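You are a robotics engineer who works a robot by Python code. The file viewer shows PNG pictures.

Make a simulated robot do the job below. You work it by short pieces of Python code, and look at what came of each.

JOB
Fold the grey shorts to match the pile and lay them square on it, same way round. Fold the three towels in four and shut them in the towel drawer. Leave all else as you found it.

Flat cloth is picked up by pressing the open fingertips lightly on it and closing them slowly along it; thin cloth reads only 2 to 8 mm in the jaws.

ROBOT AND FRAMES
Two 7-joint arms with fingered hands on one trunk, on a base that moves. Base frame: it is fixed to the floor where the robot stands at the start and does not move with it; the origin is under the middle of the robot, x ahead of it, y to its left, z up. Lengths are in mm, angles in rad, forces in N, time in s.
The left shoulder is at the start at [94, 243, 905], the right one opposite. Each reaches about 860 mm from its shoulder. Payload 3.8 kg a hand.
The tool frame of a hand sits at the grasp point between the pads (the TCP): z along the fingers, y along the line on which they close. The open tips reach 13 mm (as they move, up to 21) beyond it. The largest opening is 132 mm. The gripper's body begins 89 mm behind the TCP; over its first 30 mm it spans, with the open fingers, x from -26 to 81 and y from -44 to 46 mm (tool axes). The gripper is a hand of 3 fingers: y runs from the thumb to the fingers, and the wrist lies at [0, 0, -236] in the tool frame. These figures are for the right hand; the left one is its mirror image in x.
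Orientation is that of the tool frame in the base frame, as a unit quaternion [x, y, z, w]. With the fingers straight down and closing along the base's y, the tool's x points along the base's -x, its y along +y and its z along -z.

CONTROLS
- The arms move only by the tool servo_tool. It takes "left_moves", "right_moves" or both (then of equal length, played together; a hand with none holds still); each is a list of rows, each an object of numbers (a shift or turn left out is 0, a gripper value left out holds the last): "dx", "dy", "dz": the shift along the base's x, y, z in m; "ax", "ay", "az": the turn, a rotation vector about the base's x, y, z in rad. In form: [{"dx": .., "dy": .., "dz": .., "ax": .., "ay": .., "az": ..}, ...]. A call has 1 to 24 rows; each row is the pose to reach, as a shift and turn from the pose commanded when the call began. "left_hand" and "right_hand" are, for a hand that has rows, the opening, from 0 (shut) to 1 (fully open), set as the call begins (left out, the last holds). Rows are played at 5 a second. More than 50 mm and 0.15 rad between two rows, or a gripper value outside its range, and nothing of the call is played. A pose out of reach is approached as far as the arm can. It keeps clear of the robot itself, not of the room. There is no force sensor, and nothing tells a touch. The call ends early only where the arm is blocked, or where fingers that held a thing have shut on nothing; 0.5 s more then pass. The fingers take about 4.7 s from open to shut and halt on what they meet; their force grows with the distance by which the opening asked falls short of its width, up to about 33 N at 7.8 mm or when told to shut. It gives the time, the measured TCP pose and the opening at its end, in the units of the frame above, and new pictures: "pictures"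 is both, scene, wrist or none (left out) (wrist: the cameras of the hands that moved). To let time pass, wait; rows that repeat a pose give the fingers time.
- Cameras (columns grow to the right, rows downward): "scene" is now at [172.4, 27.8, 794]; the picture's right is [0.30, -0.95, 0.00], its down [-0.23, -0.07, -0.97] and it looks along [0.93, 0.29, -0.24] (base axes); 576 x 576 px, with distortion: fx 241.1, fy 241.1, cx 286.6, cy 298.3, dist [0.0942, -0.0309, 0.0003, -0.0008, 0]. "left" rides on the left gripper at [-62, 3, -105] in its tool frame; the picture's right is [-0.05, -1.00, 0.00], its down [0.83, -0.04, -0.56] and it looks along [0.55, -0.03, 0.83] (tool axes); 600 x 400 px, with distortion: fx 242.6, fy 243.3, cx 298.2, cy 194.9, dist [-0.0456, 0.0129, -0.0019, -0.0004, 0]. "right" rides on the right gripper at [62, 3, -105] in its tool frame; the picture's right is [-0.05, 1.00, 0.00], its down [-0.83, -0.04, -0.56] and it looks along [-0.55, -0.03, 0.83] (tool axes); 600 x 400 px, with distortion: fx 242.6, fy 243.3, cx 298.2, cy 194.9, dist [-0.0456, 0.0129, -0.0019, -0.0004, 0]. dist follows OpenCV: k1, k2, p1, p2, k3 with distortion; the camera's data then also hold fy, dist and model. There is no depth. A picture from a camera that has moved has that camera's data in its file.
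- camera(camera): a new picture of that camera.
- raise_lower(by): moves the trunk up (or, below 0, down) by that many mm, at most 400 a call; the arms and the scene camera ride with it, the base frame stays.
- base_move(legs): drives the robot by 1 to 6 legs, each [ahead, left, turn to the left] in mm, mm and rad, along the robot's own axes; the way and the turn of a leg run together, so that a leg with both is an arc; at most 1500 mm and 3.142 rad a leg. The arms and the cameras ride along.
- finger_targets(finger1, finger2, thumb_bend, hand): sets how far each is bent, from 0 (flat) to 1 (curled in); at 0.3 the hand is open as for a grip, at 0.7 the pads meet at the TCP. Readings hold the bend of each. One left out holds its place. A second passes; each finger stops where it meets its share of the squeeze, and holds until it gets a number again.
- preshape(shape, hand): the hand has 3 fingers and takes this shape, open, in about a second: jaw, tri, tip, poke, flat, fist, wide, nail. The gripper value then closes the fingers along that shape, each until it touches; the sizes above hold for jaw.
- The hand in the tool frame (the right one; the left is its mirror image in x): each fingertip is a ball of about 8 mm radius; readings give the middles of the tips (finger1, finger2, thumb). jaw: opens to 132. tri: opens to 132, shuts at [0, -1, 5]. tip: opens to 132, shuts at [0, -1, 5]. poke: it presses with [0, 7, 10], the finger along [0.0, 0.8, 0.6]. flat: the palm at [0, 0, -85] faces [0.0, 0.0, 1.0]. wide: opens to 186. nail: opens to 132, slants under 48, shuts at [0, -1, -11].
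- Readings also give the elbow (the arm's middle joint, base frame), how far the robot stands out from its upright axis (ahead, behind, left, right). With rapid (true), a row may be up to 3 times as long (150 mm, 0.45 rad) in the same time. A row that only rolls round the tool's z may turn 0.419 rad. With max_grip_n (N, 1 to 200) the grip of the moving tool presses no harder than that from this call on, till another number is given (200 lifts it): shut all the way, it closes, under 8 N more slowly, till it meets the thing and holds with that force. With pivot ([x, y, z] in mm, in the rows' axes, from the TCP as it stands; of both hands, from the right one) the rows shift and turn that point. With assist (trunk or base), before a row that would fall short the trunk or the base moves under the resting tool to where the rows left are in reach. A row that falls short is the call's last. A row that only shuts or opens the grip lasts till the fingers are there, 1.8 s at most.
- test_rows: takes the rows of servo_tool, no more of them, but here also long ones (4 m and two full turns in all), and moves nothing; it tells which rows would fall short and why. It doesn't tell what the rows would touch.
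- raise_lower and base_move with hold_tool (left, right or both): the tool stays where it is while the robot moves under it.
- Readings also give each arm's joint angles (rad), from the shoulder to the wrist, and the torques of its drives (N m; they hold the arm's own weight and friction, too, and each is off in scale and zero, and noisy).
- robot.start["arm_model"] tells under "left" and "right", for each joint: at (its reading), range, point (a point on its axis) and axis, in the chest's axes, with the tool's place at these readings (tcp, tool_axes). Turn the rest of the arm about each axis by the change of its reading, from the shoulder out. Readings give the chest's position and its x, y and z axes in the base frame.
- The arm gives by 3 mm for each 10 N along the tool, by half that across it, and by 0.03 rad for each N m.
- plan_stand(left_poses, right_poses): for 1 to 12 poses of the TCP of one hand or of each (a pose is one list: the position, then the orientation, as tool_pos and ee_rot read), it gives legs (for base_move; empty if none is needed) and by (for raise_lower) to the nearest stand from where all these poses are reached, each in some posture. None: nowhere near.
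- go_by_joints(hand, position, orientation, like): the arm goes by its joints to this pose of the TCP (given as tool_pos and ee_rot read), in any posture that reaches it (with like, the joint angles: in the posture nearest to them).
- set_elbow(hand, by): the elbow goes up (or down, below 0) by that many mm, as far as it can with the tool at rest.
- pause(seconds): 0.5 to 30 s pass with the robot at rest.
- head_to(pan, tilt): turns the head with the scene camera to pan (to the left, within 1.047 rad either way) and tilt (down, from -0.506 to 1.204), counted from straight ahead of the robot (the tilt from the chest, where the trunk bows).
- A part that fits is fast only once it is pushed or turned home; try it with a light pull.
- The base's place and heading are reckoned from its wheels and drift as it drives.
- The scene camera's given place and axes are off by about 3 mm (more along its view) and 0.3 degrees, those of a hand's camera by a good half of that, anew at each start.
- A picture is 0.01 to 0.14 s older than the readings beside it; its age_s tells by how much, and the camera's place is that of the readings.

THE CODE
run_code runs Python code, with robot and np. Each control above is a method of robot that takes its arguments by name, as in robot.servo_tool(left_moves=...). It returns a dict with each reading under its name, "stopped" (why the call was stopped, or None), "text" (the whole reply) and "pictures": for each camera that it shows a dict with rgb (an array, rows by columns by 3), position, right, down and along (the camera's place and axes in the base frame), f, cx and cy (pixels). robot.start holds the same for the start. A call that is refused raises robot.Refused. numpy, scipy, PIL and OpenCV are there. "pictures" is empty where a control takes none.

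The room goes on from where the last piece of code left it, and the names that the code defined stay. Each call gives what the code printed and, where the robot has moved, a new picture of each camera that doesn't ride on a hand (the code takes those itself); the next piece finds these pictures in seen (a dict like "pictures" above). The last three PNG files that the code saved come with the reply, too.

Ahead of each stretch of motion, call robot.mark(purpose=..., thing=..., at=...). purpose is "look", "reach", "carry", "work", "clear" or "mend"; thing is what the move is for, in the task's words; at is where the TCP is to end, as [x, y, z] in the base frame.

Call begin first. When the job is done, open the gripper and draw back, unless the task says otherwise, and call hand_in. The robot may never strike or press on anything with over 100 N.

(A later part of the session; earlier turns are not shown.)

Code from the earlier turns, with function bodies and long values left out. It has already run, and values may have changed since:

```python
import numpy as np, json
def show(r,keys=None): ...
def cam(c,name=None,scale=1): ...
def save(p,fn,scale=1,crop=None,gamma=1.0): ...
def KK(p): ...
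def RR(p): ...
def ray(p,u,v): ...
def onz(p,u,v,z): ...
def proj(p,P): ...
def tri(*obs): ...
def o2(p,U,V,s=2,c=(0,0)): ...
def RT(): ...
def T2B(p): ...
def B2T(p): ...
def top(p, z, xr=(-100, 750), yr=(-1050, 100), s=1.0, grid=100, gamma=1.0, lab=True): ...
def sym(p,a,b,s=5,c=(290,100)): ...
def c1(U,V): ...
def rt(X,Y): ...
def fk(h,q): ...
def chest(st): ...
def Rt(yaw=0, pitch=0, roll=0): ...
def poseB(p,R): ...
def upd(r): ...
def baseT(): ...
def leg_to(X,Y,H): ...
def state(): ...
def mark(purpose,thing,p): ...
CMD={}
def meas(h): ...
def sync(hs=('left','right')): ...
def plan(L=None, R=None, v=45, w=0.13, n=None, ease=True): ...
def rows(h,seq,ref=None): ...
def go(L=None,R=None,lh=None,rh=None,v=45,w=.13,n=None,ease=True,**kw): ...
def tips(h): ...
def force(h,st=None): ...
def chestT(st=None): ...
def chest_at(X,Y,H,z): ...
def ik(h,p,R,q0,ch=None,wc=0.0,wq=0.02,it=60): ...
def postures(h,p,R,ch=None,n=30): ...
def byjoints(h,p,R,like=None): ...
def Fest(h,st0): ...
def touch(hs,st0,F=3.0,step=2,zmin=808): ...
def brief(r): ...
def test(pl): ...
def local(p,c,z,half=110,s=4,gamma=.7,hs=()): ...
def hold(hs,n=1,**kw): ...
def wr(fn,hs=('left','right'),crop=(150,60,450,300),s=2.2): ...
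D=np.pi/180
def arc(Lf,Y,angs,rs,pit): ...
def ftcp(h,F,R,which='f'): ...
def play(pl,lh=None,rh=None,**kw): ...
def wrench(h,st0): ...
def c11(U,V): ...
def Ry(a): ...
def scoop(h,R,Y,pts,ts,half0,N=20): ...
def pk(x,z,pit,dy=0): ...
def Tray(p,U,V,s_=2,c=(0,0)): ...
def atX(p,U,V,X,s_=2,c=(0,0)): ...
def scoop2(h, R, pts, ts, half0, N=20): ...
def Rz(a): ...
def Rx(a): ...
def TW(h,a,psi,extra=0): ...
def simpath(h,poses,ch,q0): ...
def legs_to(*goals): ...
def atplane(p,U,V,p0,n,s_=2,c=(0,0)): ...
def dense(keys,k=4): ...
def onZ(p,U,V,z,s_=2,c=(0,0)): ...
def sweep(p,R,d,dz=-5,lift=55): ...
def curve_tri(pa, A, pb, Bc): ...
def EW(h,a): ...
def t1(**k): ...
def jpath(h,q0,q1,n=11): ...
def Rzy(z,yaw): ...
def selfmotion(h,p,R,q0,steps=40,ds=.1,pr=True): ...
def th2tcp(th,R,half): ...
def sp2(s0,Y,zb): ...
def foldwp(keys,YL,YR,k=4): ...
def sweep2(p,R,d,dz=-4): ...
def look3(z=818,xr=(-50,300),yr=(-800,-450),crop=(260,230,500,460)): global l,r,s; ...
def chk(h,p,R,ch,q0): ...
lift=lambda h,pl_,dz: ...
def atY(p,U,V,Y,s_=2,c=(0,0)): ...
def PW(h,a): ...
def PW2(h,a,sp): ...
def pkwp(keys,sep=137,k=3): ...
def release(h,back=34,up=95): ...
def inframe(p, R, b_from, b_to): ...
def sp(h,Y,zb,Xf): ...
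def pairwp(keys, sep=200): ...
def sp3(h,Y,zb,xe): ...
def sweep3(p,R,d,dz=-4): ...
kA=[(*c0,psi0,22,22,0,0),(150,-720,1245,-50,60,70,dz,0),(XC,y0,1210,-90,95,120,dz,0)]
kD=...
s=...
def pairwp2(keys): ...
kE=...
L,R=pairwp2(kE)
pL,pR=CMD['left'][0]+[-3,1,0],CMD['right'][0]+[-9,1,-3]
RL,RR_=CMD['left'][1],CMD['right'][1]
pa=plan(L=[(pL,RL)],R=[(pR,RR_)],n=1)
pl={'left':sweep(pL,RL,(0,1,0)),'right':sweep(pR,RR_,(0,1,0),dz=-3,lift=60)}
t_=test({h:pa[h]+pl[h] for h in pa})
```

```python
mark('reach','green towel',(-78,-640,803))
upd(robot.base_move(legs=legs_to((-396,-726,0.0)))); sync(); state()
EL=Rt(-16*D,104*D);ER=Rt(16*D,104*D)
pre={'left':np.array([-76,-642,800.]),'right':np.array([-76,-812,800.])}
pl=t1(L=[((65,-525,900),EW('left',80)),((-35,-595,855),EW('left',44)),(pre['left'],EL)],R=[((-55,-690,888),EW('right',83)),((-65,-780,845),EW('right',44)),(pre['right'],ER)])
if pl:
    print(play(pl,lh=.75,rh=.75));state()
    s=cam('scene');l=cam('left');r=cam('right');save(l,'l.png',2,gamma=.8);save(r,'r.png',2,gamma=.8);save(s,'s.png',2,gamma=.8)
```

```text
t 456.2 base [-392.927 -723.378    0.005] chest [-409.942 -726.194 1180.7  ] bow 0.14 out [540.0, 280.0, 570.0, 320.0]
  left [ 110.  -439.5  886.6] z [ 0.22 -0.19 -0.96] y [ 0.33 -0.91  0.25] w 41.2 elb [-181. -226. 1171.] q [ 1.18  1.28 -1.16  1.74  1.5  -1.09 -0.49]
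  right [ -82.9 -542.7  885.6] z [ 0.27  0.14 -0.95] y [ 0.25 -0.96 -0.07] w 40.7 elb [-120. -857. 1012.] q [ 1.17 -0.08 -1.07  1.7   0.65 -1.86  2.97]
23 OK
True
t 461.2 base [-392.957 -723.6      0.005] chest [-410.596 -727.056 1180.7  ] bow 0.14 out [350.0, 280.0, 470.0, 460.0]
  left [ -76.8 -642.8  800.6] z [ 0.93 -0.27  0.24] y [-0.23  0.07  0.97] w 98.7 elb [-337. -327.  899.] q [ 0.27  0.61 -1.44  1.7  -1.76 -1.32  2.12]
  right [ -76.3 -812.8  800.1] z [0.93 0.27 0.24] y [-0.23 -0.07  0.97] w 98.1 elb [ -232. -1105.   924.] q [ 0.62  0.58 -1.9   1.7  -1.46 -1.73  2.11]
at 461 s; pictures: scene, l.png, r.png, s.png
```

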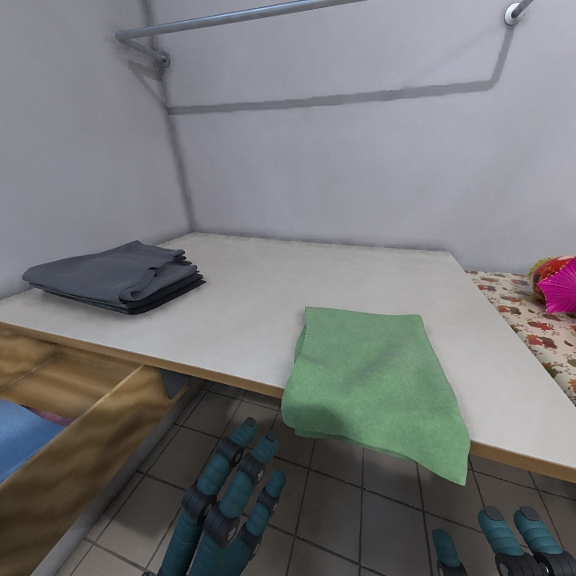

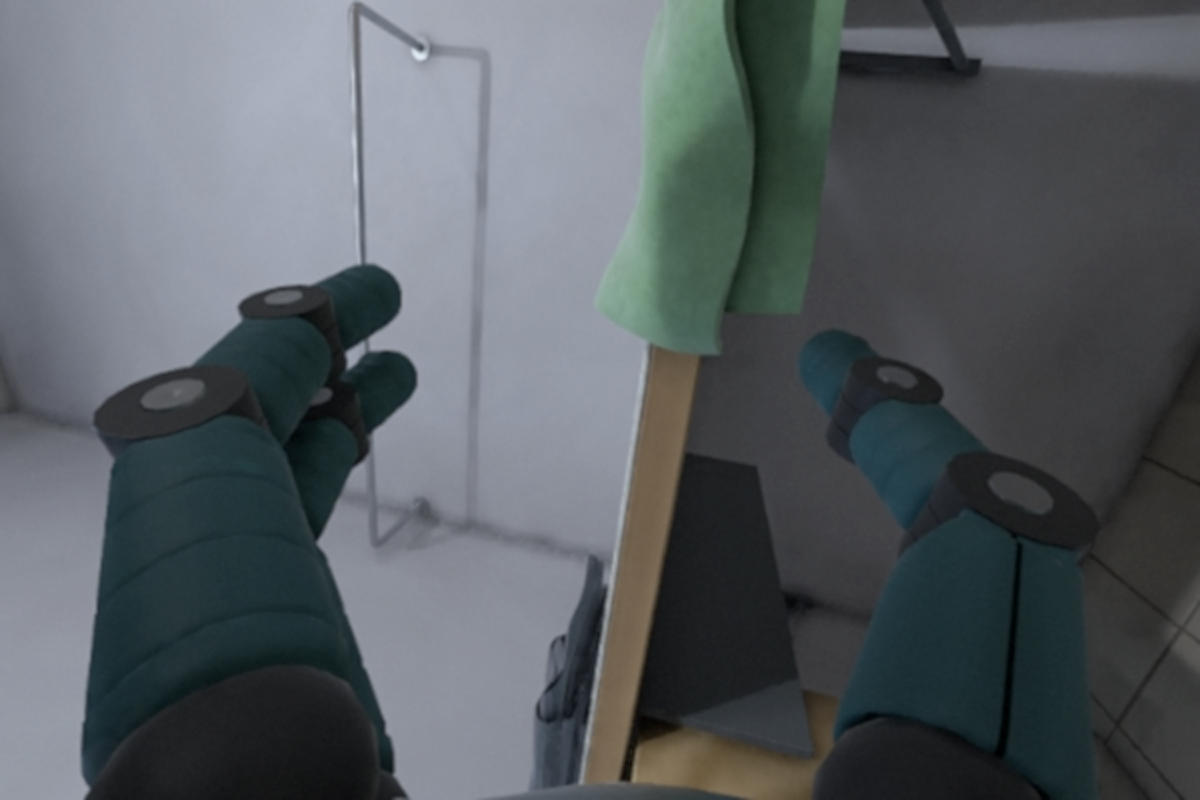

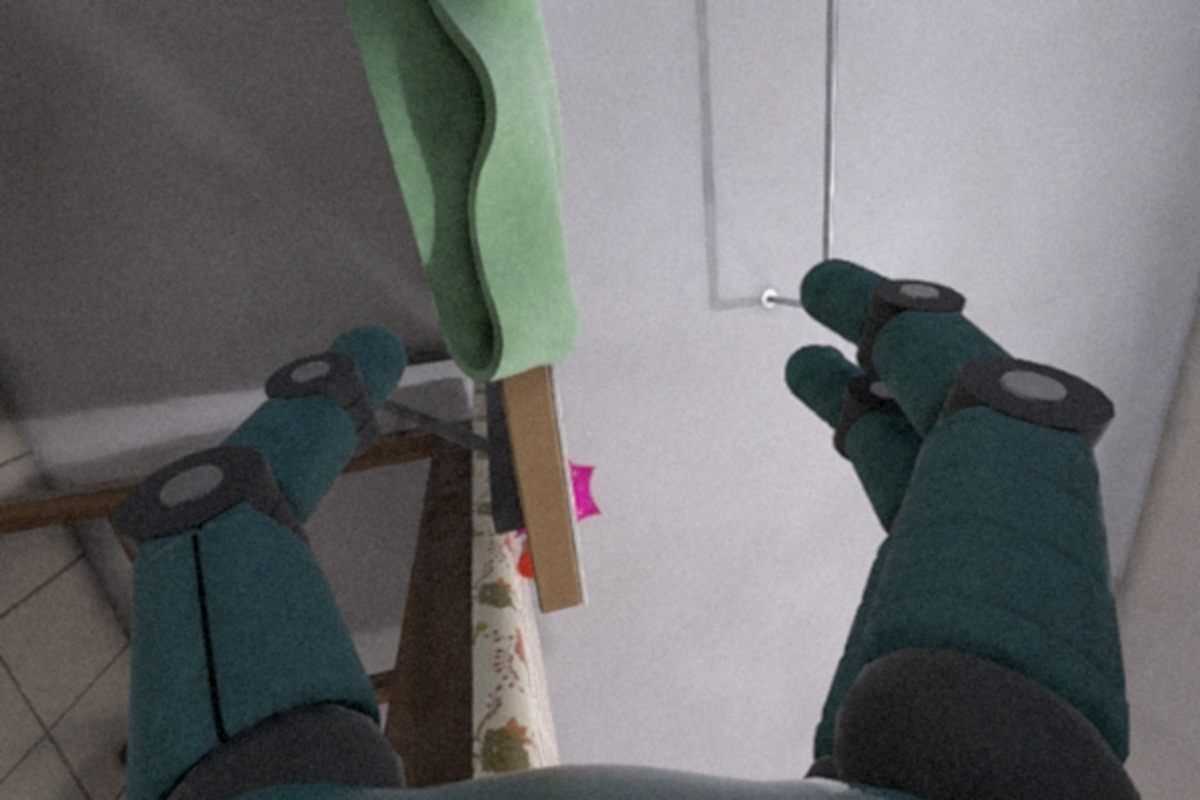

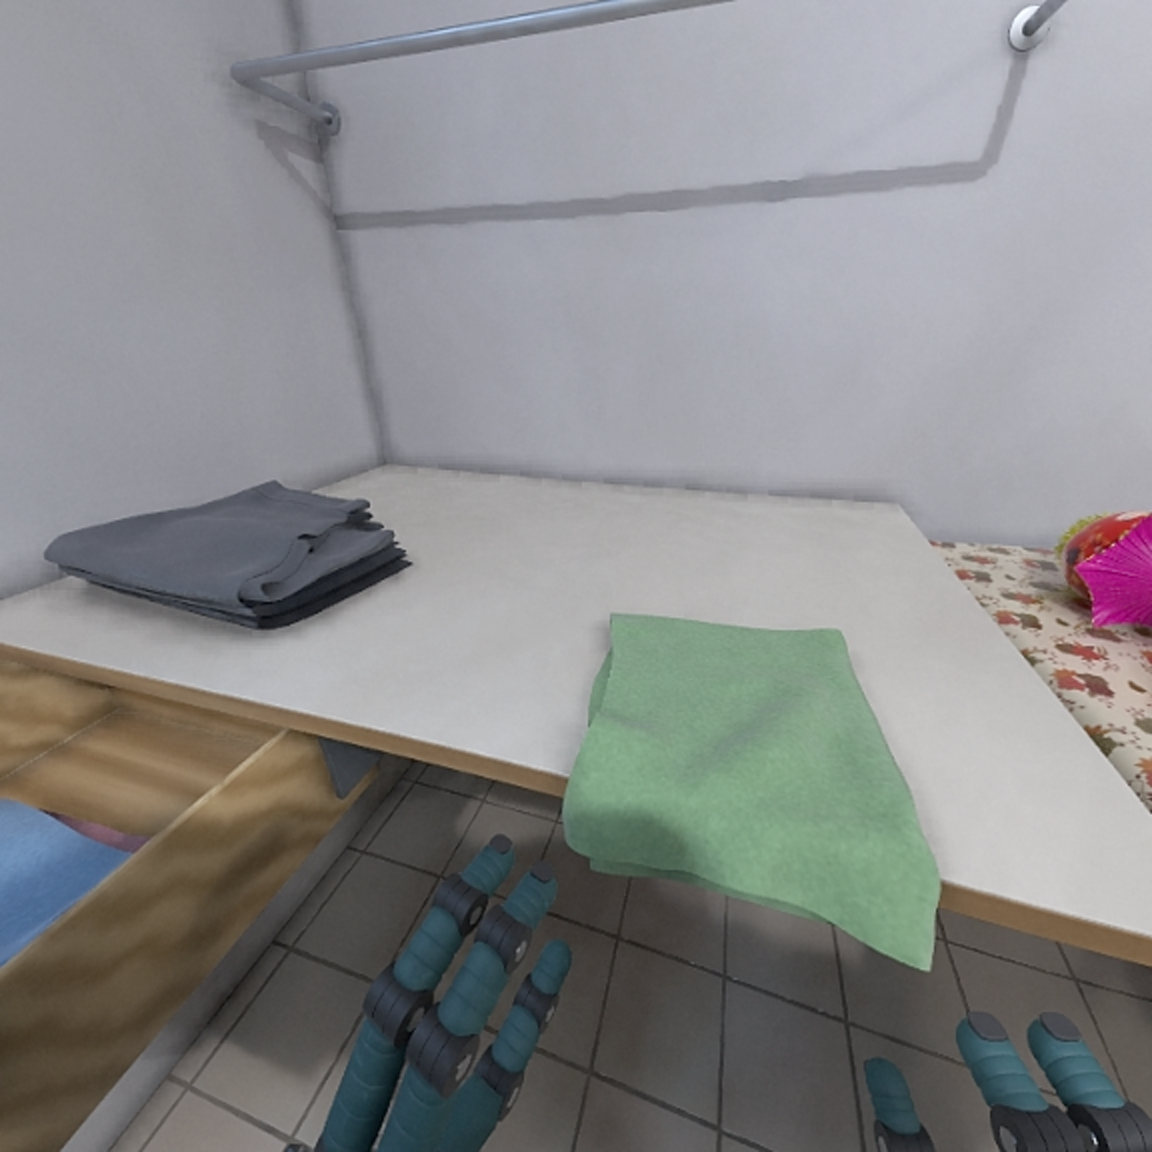

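```python
import inspect
print(state())
```

```text
t 461.2 base [-392.957 -723.6      0.005] chest [-410.596 -727.056 1180.7  ] bow 0.14 out [350.0, 280.0, 470.0, 460.0]
  left [ -76.8 -642.8  800.6] z [ 0.93 -0.27  0.24] y [-0.23  0.07  0.97] w 98.7 elb [-337. -327.  899.] q [ 0.27  0.61 -1.44  1.7  -1.76 -1.32  2.12]
  right [ -76.3 -812.8  800.1] z [0.93 0.27 0.24] y [-0.23 -0.07  0.97] w 98.1 elb [ -232. -1105.   924.] q [ 0.62  0.58 -1.9   1.7  -1.46 -1.73  2.11]
None
at 461 s; pictures: none, as the robot has not moved
```

```python
s=cam('scene');l=cam('left');r=cam('right')
save(s,'s.png',2,gamma=.8);save(l,'l.png',2,gamma=.8);save(r,'r.png',2,gamma=.8)
for nm,ob in [('lowL',[o2(l,800,313),o2(s,590,869)]),('topL',[o2(l,717,354),o2(s,572,850)]),('crease',[o2(r,482,382),o2(s,928,970)])]:
    X,e=tri(*ob);print(nm,B2T(X),e)
print(onZ(s,500,762,812),onZ(s,1000,893,812))
print(tips('left'),tips('right'))
```

```text
lowL [  -0.351 -650.907  740.969] [array([-1.4,  4.2]), array([2.3, 0.7])]
topL [  -8.876 -636.617  767.884] [array([ 0.3, -1.1]), array([-0.7, -0.1])]
crease [ -11.794 -831.599  768.076] [array([0.6, 1.1]), array([-1.1, -0.4])]
[   6.85  -582.007  812.   ] [  10.302 -856.952  812.   ]
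[[ -87.659 -651.874  858.587]
 [ -81.665 -627.899  858.074]
 [ -59.746 -647.475  745.018]] [[ -88.617 -803.931  857.352]
 [ -82.414 -827.014  856.703]
 [ -58.599 -807.331  745.57 ]]
at 461 s; pictures: s.png, l.png, r.png
```

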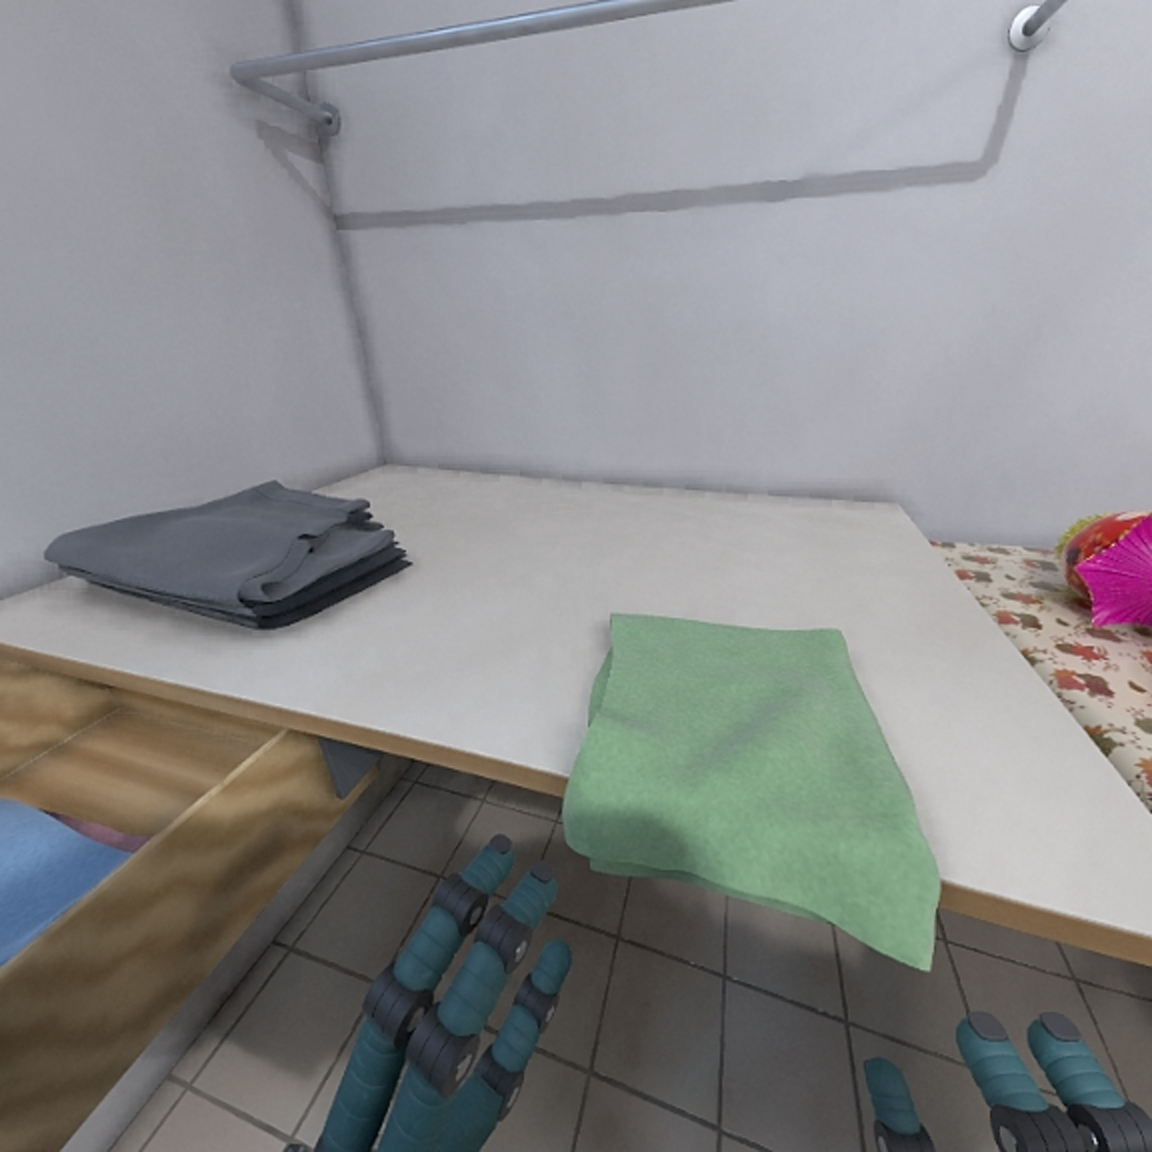

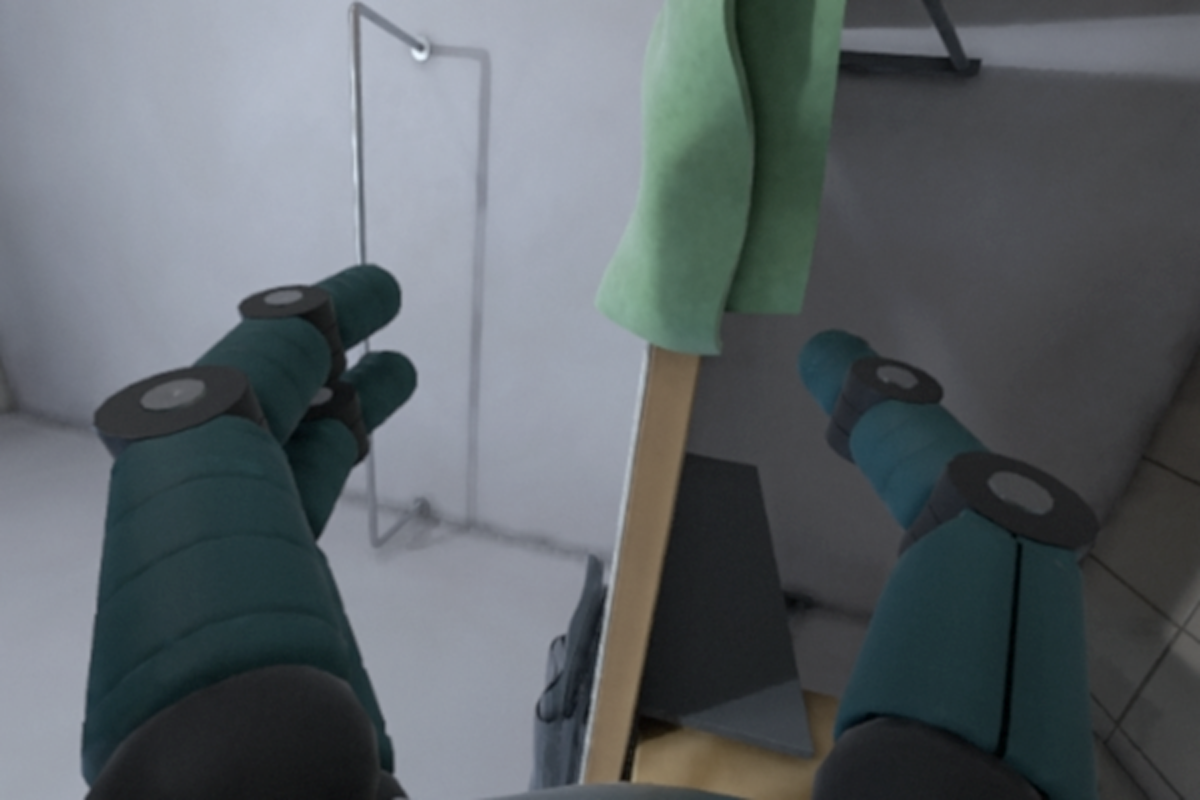

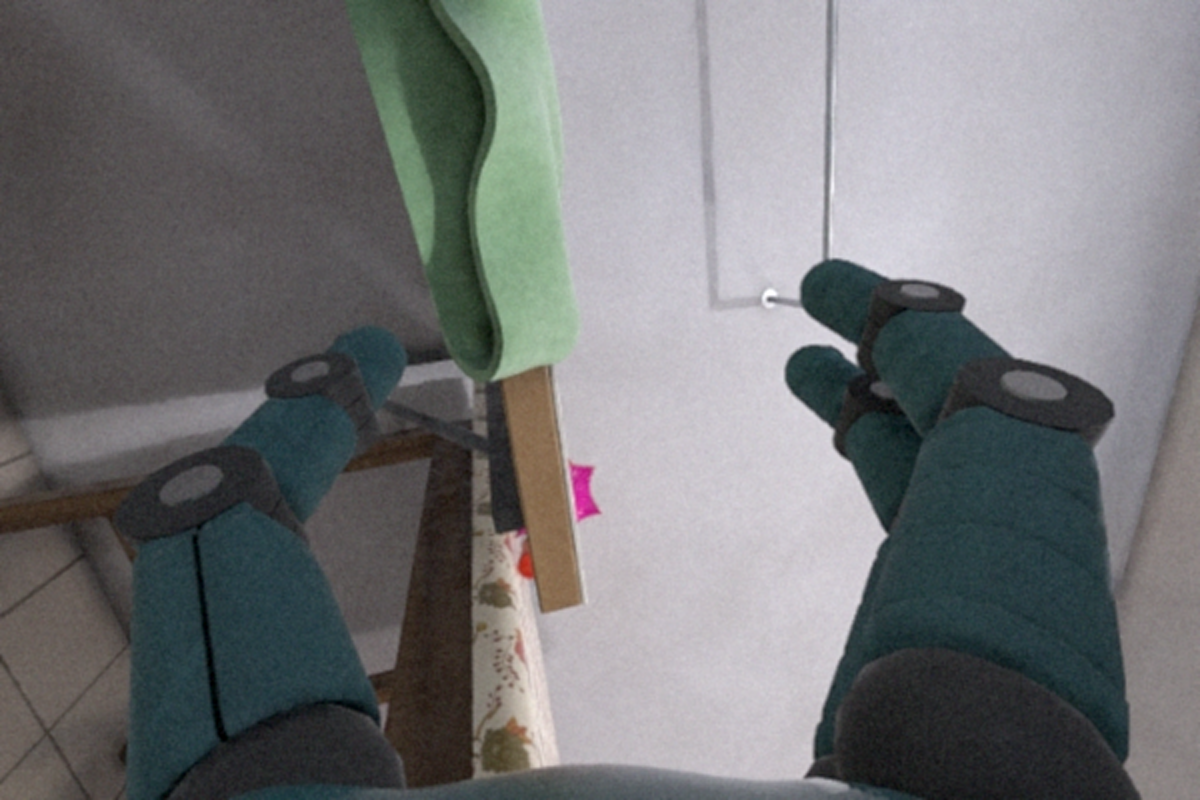

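```python
for U,V in [(450,345),(415,220),(350,10)]: print('r low',[np.round(atX(r,U,V,X)) for X in (-5,5)])
for U,V in [(497,350),(475,200),(490,100),(440,10)]: print('r top',[np.round(atX(r,U,V,X)) for X in (-15,-5)])
for U,V in [(800,313),(822,160),(845,5)]: print('l low',[np.round(atX(l,U,V,X)) for X in (-5,5)])
for U,V in [(722,320),(750,150),(730,10)]: print('l top',[np.round(atX(l,U,V,X)) for X in (-15,-5)])
X,e=tri(o2(l,597,300),o2(s,566,797));print(B2T(X),e)
print('edge',onZ(s,500,762,800),onZ(s,1000,893,800))
print('edge l',[np.round(atX(l,U,V,19)) for U,V in [(648,348),(700,356),(580,780),(625,780)]])
print('edge r',[np.round(atX(r,U,V,19)) for U,V in [(552,370),(500,380),(583,603),(542,610)]])
save(s,'s.png',5,crop=(260,290,490,500),gamma=.8)
save(top(s,808,(-50,300),(-880,-560),2.4,grid=50,gamma=.8),'t.png')
```

```text
r low [array([  -5., -816.,  759.]), array([   5., -818.,  758.])]
r low [array([  -5., -771.,  756.]), array([   5., -771.,  755.])]
r low [array([  -5., -708.,  750.]), array([   5., -704.,  748.])]
r top [array([ -15., -819.,  776.]), array([  -5., -821.,  775.])]
r top [array([ -15., -768.,  777.]), array([  -5., -767.,  777.])]
r top [array([ -15., -739.,  788.]), array([  -5., -736.,  788.])]
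r top [array([ -15., -713.,  777.]), array([  -5., -709.,  777.])]
l low [array([  -5., -655.,  742.]), array([   5., -654.,  740.])]
l low [array([  -5., -705.,  746.]), array([   5., -707.,  744.])]
l low [array([  -5., -749.,  749.]), array([   5., -753.,  748.])]
l top [array([ -15., -649.,  769.]), array([  -5., -648.,  768.])]
l top [array([ -15., -704.,  770.]), array([  -5., -706.,  770.])]
l top [array([ -15., -742.,  784.]), array([  -5., -746.,  784.])]
[  -9.319 -641.552  816.78 ] [array([-2.7,  9.5]), array([6. , 1.3])]
edge [  16.703 -576.459  800.   ] [  20.318 -864.419  800.   ]
edge l [array([  19., -628.,  796.]), array([  19., -628.,  773.]), array([  19., -344.,  797.]), array([  19., -357.,  769.])]
edge r [array([  19., -839.,  797.]), array([  19., -839.,  774.]), array([  19., -969.,  795.]), array([  19., -967.,  773.])]
at 461 s; pictures: s.png, t.png
```

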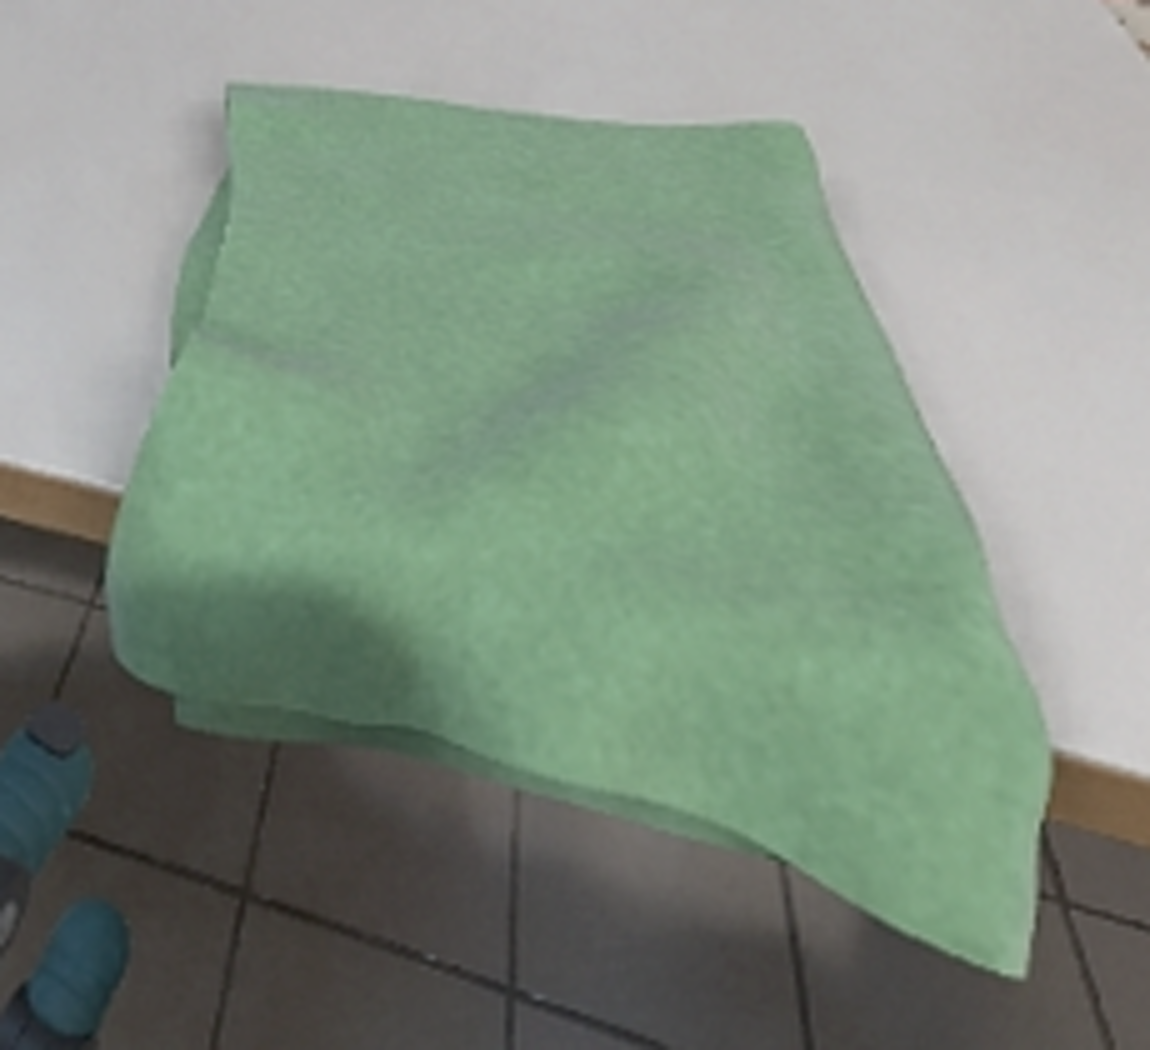

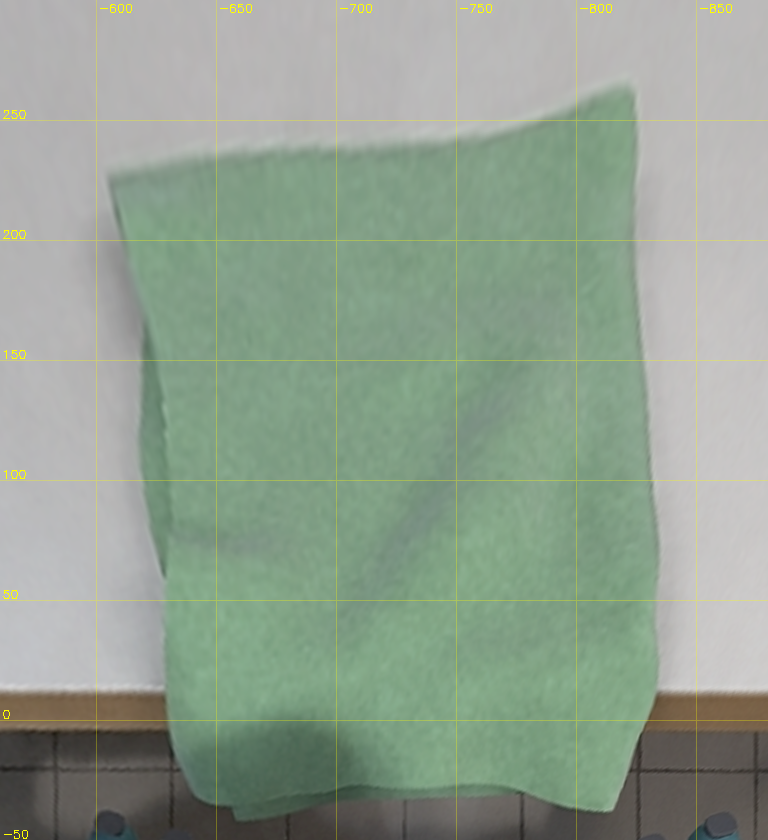

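```python
YL,YR=-670.,-804.
def thp(R,p,half=58): return (np.array(p,float)-R@[0,-half,4],R)
L=[thp(EL,(-30,-664,724)),thp(EL,(14,YL,723))]
R=[thp(ER,(-30,-805,738)),thp(ER,(10,YR,738))]
pl=t1(L=L,R=R,v=25)
if pl:
    mark('reach','green towel',L[-1][0])
    play(pl)
    print(tips('left'),tips('right'))
    s=cam('scene');l=cam('left');r=cam('right')
    save(s,'s.png',4,crop=(260,290,500,520),gamma=.8);save(np.hstack([l['rgb'],r['rgb']]),'w.png',1.6,gamma=.8)
```

```text
5 OK
[[ -14.216 -674.86   836.677]
 [  -8.158 -650.902  836.138]
 [  13.966 -670.725  723.165]] [[ -19.967 -801.199  850.376]
 [ -13.783 -824.286  849.701]
 [   9.892 -804.543  738.549]]
at 463 s; pictures: scene, s.png, w.png
```

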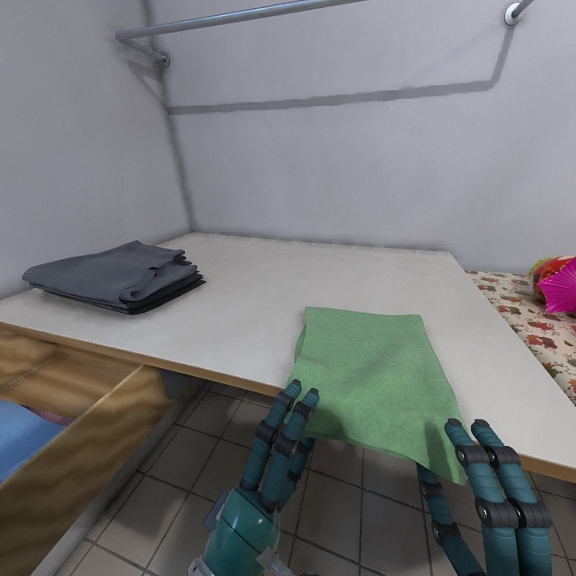

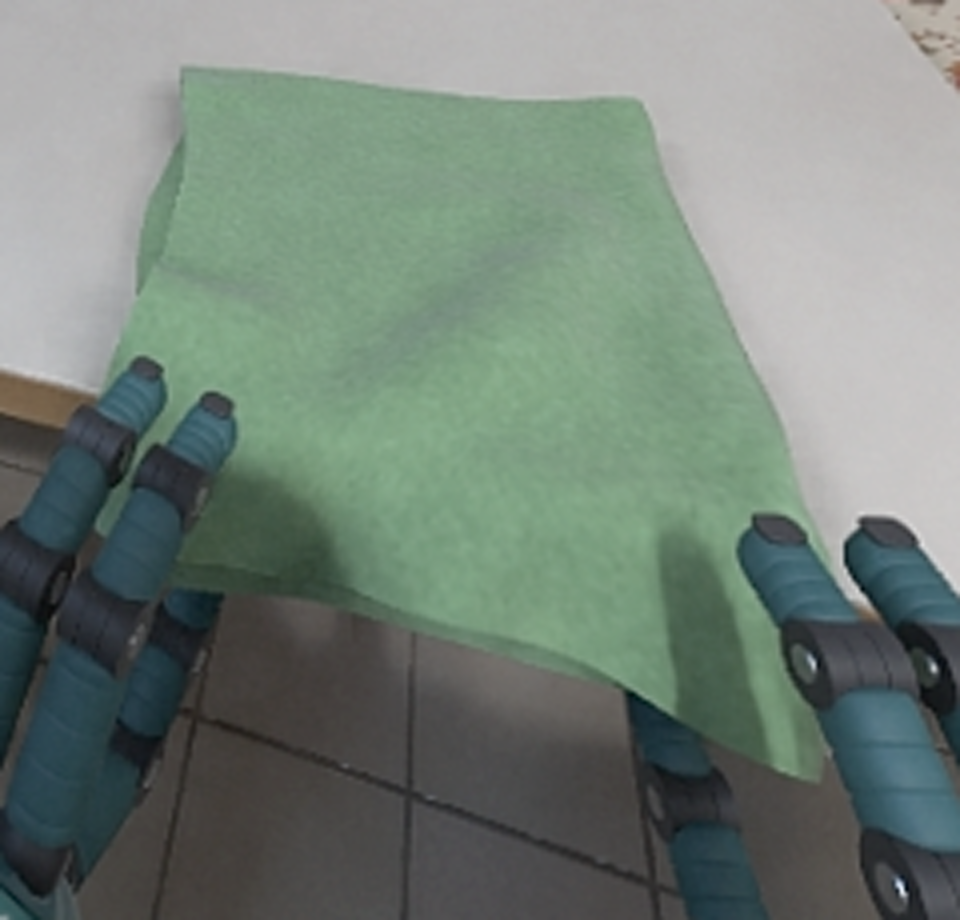

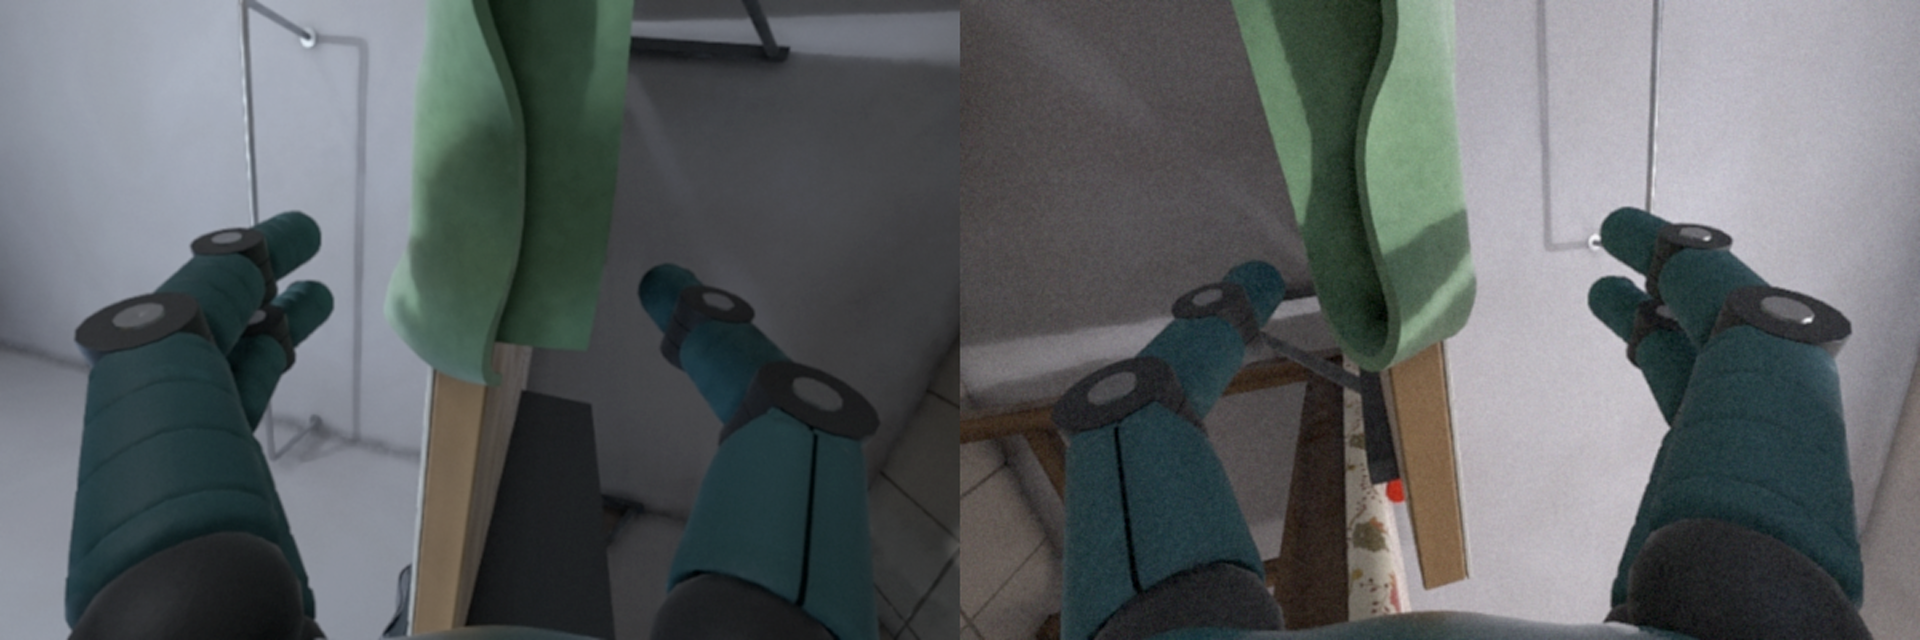

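```python
for X in (-10,0,10,20): print(X,np.round(atX(l,587,350,X,1.6),1),np.round(atX(l,492,386,X,1.6),1),np.round(atX(r,1372-960,368,X,1.6),1))
```

```text
-10 [ -10.  -655.8  742.6] [ -10.  -638.3  768.2] [ -10.  -831.1  768.9]
0 [   0.  -652.   741.4] [   0.  -632.8  769.3] [   0.  -835.7  768.7]
10 [  10.  -648.3  740.1] [  10.  -627.4  770.5] [  10.  -840.3  768.5]
20 [  20.  -644.5  738.8] [  20.  -622.   771.6] [  20.  -844.8  768.2]
at 463 s; pictures: none, as the robot has not moved
```

```python
ts=[0,.7,1.4,2.1,2.8]
L=scoop2('left',EL,[tips('left')[2],(10,YL,750),(2,YL,776),(-3,YL,800),(-4,YL,812)],ts,58)
R=scoop2('right',ER,[tips('right')[2],(8,YR,760),(3,YR,780),(2,YR,801),(2,YR,812)],ts,58)
pl={'left':L,'right':R}
rr=robot.test_rows(left_moves=rows('left',L),right_moves=rows('right',R));print('every row' in rr['text'])
if 'every row' in rr['text']:
    mark('reach','green towel',L[-1][0])
    play(pl,lh=0,rh=0)
    state();print(tips('left'),tips('right'))
    s=cam('scene');l=cam('left');r=cam('right')
    save(s,'s.png',4,crop=(260,290,500,520),gamma=.8);save(np.hstack([l['rgb'],r['rgb']]),'w.png',1.6,gamma=.8)
```

```text
True
t 467.2 base [-392.957 -723.6      0.005] chest [-410.501 -727.023 1180.8  ] bow 0.14 out [410.0, 280.0, 450.0, 460.0]
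  left [ -10.3 -668.6  821.5] z [ 0.93 -0.27  0.24] y [-0.23  0.07  0.97] w 0.0 elb [-299. -347.  898.] q [ 0.38  0.55 -1.36  1.68 -1.64 -1.22  2.08]
  right [  -4.5 -806.3  820.7] z [0.93 0.27 0.24] y [-0.23 -0.07  0.97] w 0.0 elb [ -201. -1105.   946.] q [ 0.73  0.61 -1.8   1.7  -1.35 -1.6   2.15]
[[  -8.484 -681.288  826.108]
 [  -2.466 -658.672  825.351]
 [  -2.353 -670.272  809.495]] [[  -3.179 -793.727  825.812]
 [   3.822 -816.685  824.925]
 [   1.824 -804.009  811.13 ]]
at 467 s; pictures: scene, s.png, w.png
```

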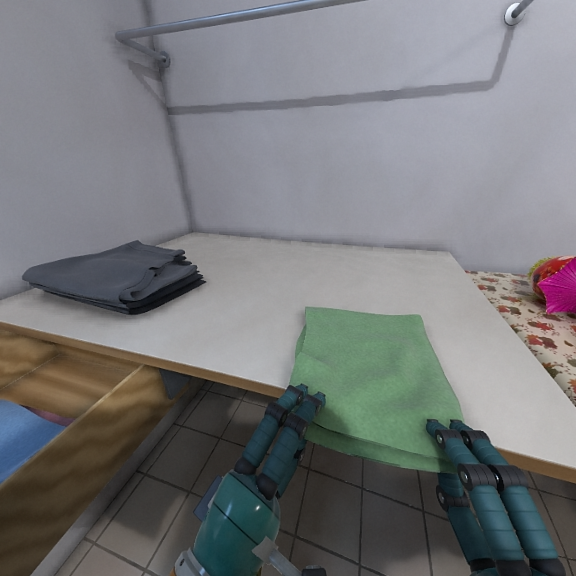

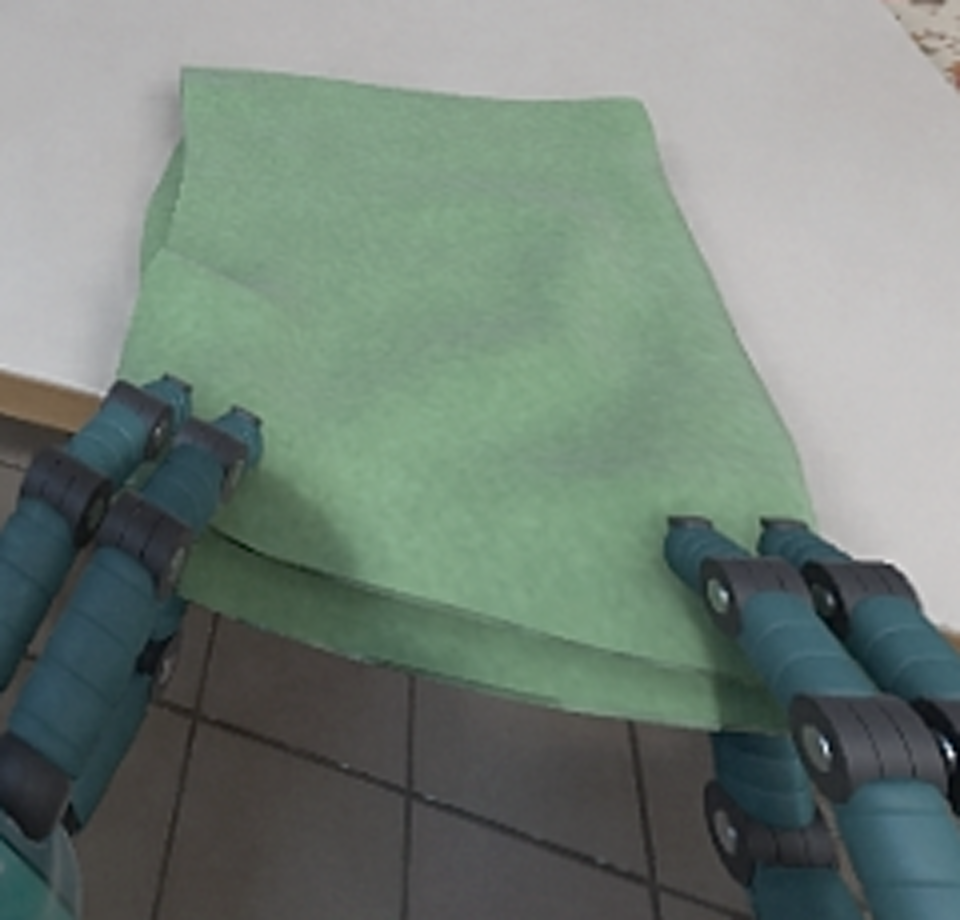

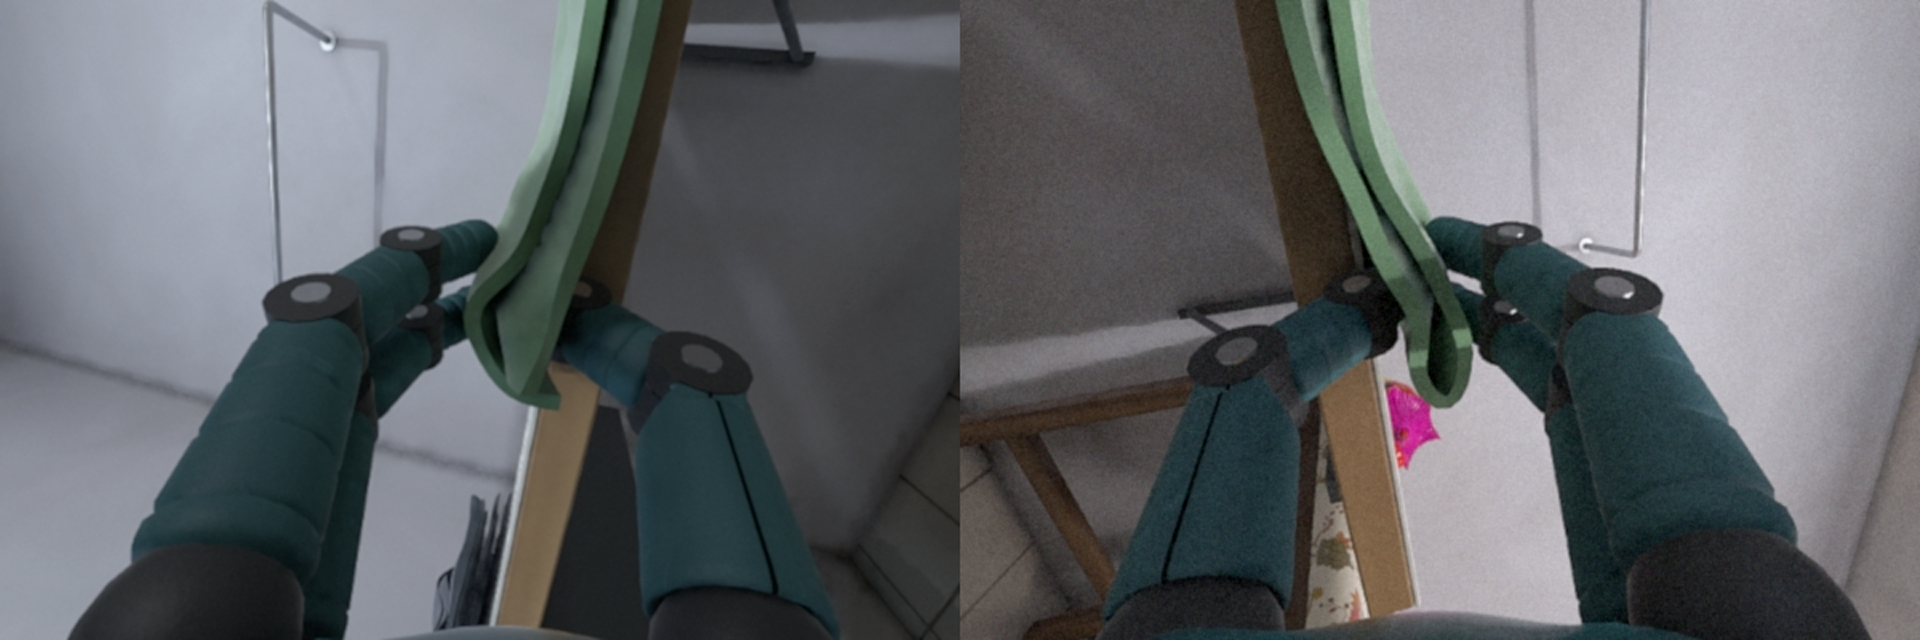

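```python
c=(260,290)
for U,V in [(185,598),(370,662),(560,708),(720,728),(785,730)]: print('low',np.round(onZ(s,U,V,808,4,c)))
for U,V in [(215,530),(330,578),(520,622),(720,674)]: print('top',np.round(onZ(s,U,V,817,4,c)))
for U,V in [(183,68),(320,78),(450,97),(560,100),(645,100)]: print('far',np.round(onZ(s,U,V,812,4,c)),np.round(onZ(s,U,V,820,4,c)))
print(CMD['left'][0],CMD['right'][0])
```

```text
low [ -43. -671.  808.]
low [ -44. -718.  808.]
low [ -40. -762.  808.]
low [ -32. -797.  808.]
low [ -28. -811.  808.]
top [ -28. -676.  817.]
top [ -32. -707.  817.]
top [ -28. -753.  817.]
top [ -25. -796.  817.]
far [ 219. -608.  812.] [ 205. -610.  820.]
far [ 230. -676.  812.] [ 216. -676.  820.]
far [ 231. -737.  812.] [ 217. -736.  820.]
far [ 244. -787.  812.] [ 230. -784.  820.]
far [ 256. -824.  812.] [ 242. -820.  820.]
[ -10.056 -668.263  820.735] [  -4.056 -805.737  820.735]
at 467 s; pictures: none, as the robot has not moved
```

```python
K=dense([(0,821,0),(.075,847,13),(.256,876,36),(.518,900,59),(.79,880,80),(1,842,94)],4)
def fk(h,x1,dy):
    p=CMD[h][0];return [((p[0]+f*(x1-p[0]),p[1]+dy*f,z),EW(h,a)) for f,z,a in K[1:]]
L=fk('left',186,13);R=fk('right',203,13)
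pl=t1(L=L,R=R,v=22,w=.11)
if pl:
    mark('work','green towel',L[-1][0])
    play(pl);state()
    s=cam('scene');l=cam('left');r=cam('right')
    save(s,'s.png',4,crop=(260,230,500,460),gamma=.8);save(np.hstack([l['rgb'],r['rgb']]),'w.png',1.6,gamma=.8)
```

```text
17 OK
t 471.2 base [-393.051 -723.632    0.005] chest [-410.661 -726.867 1180.8  ] bow 0.14 out [640.0, 280.0, 400.0, 400.0]
  left [ 185.8 -656.2  842.6] z [ 0.18 -0.26 -0.95] y [0.98 0.07 0.17] w 0.0 elb [ -89. -406. 1052.] q [ 1.14  0.52 -0.82  1.23  1.11 -1.35  0.81]
  right [ 202.8 -792.8  842. ] z [ 0.18  0.27 -0.95] y [ 0.98 -0.07  0.17] w 0.0 elb [  -58. -1046.  1141.] q [ 1.46  0.63 -1.42  1.14  1.6  -0.99  0.83]
at 471 s; pictures: scene, s.png, w.png
```

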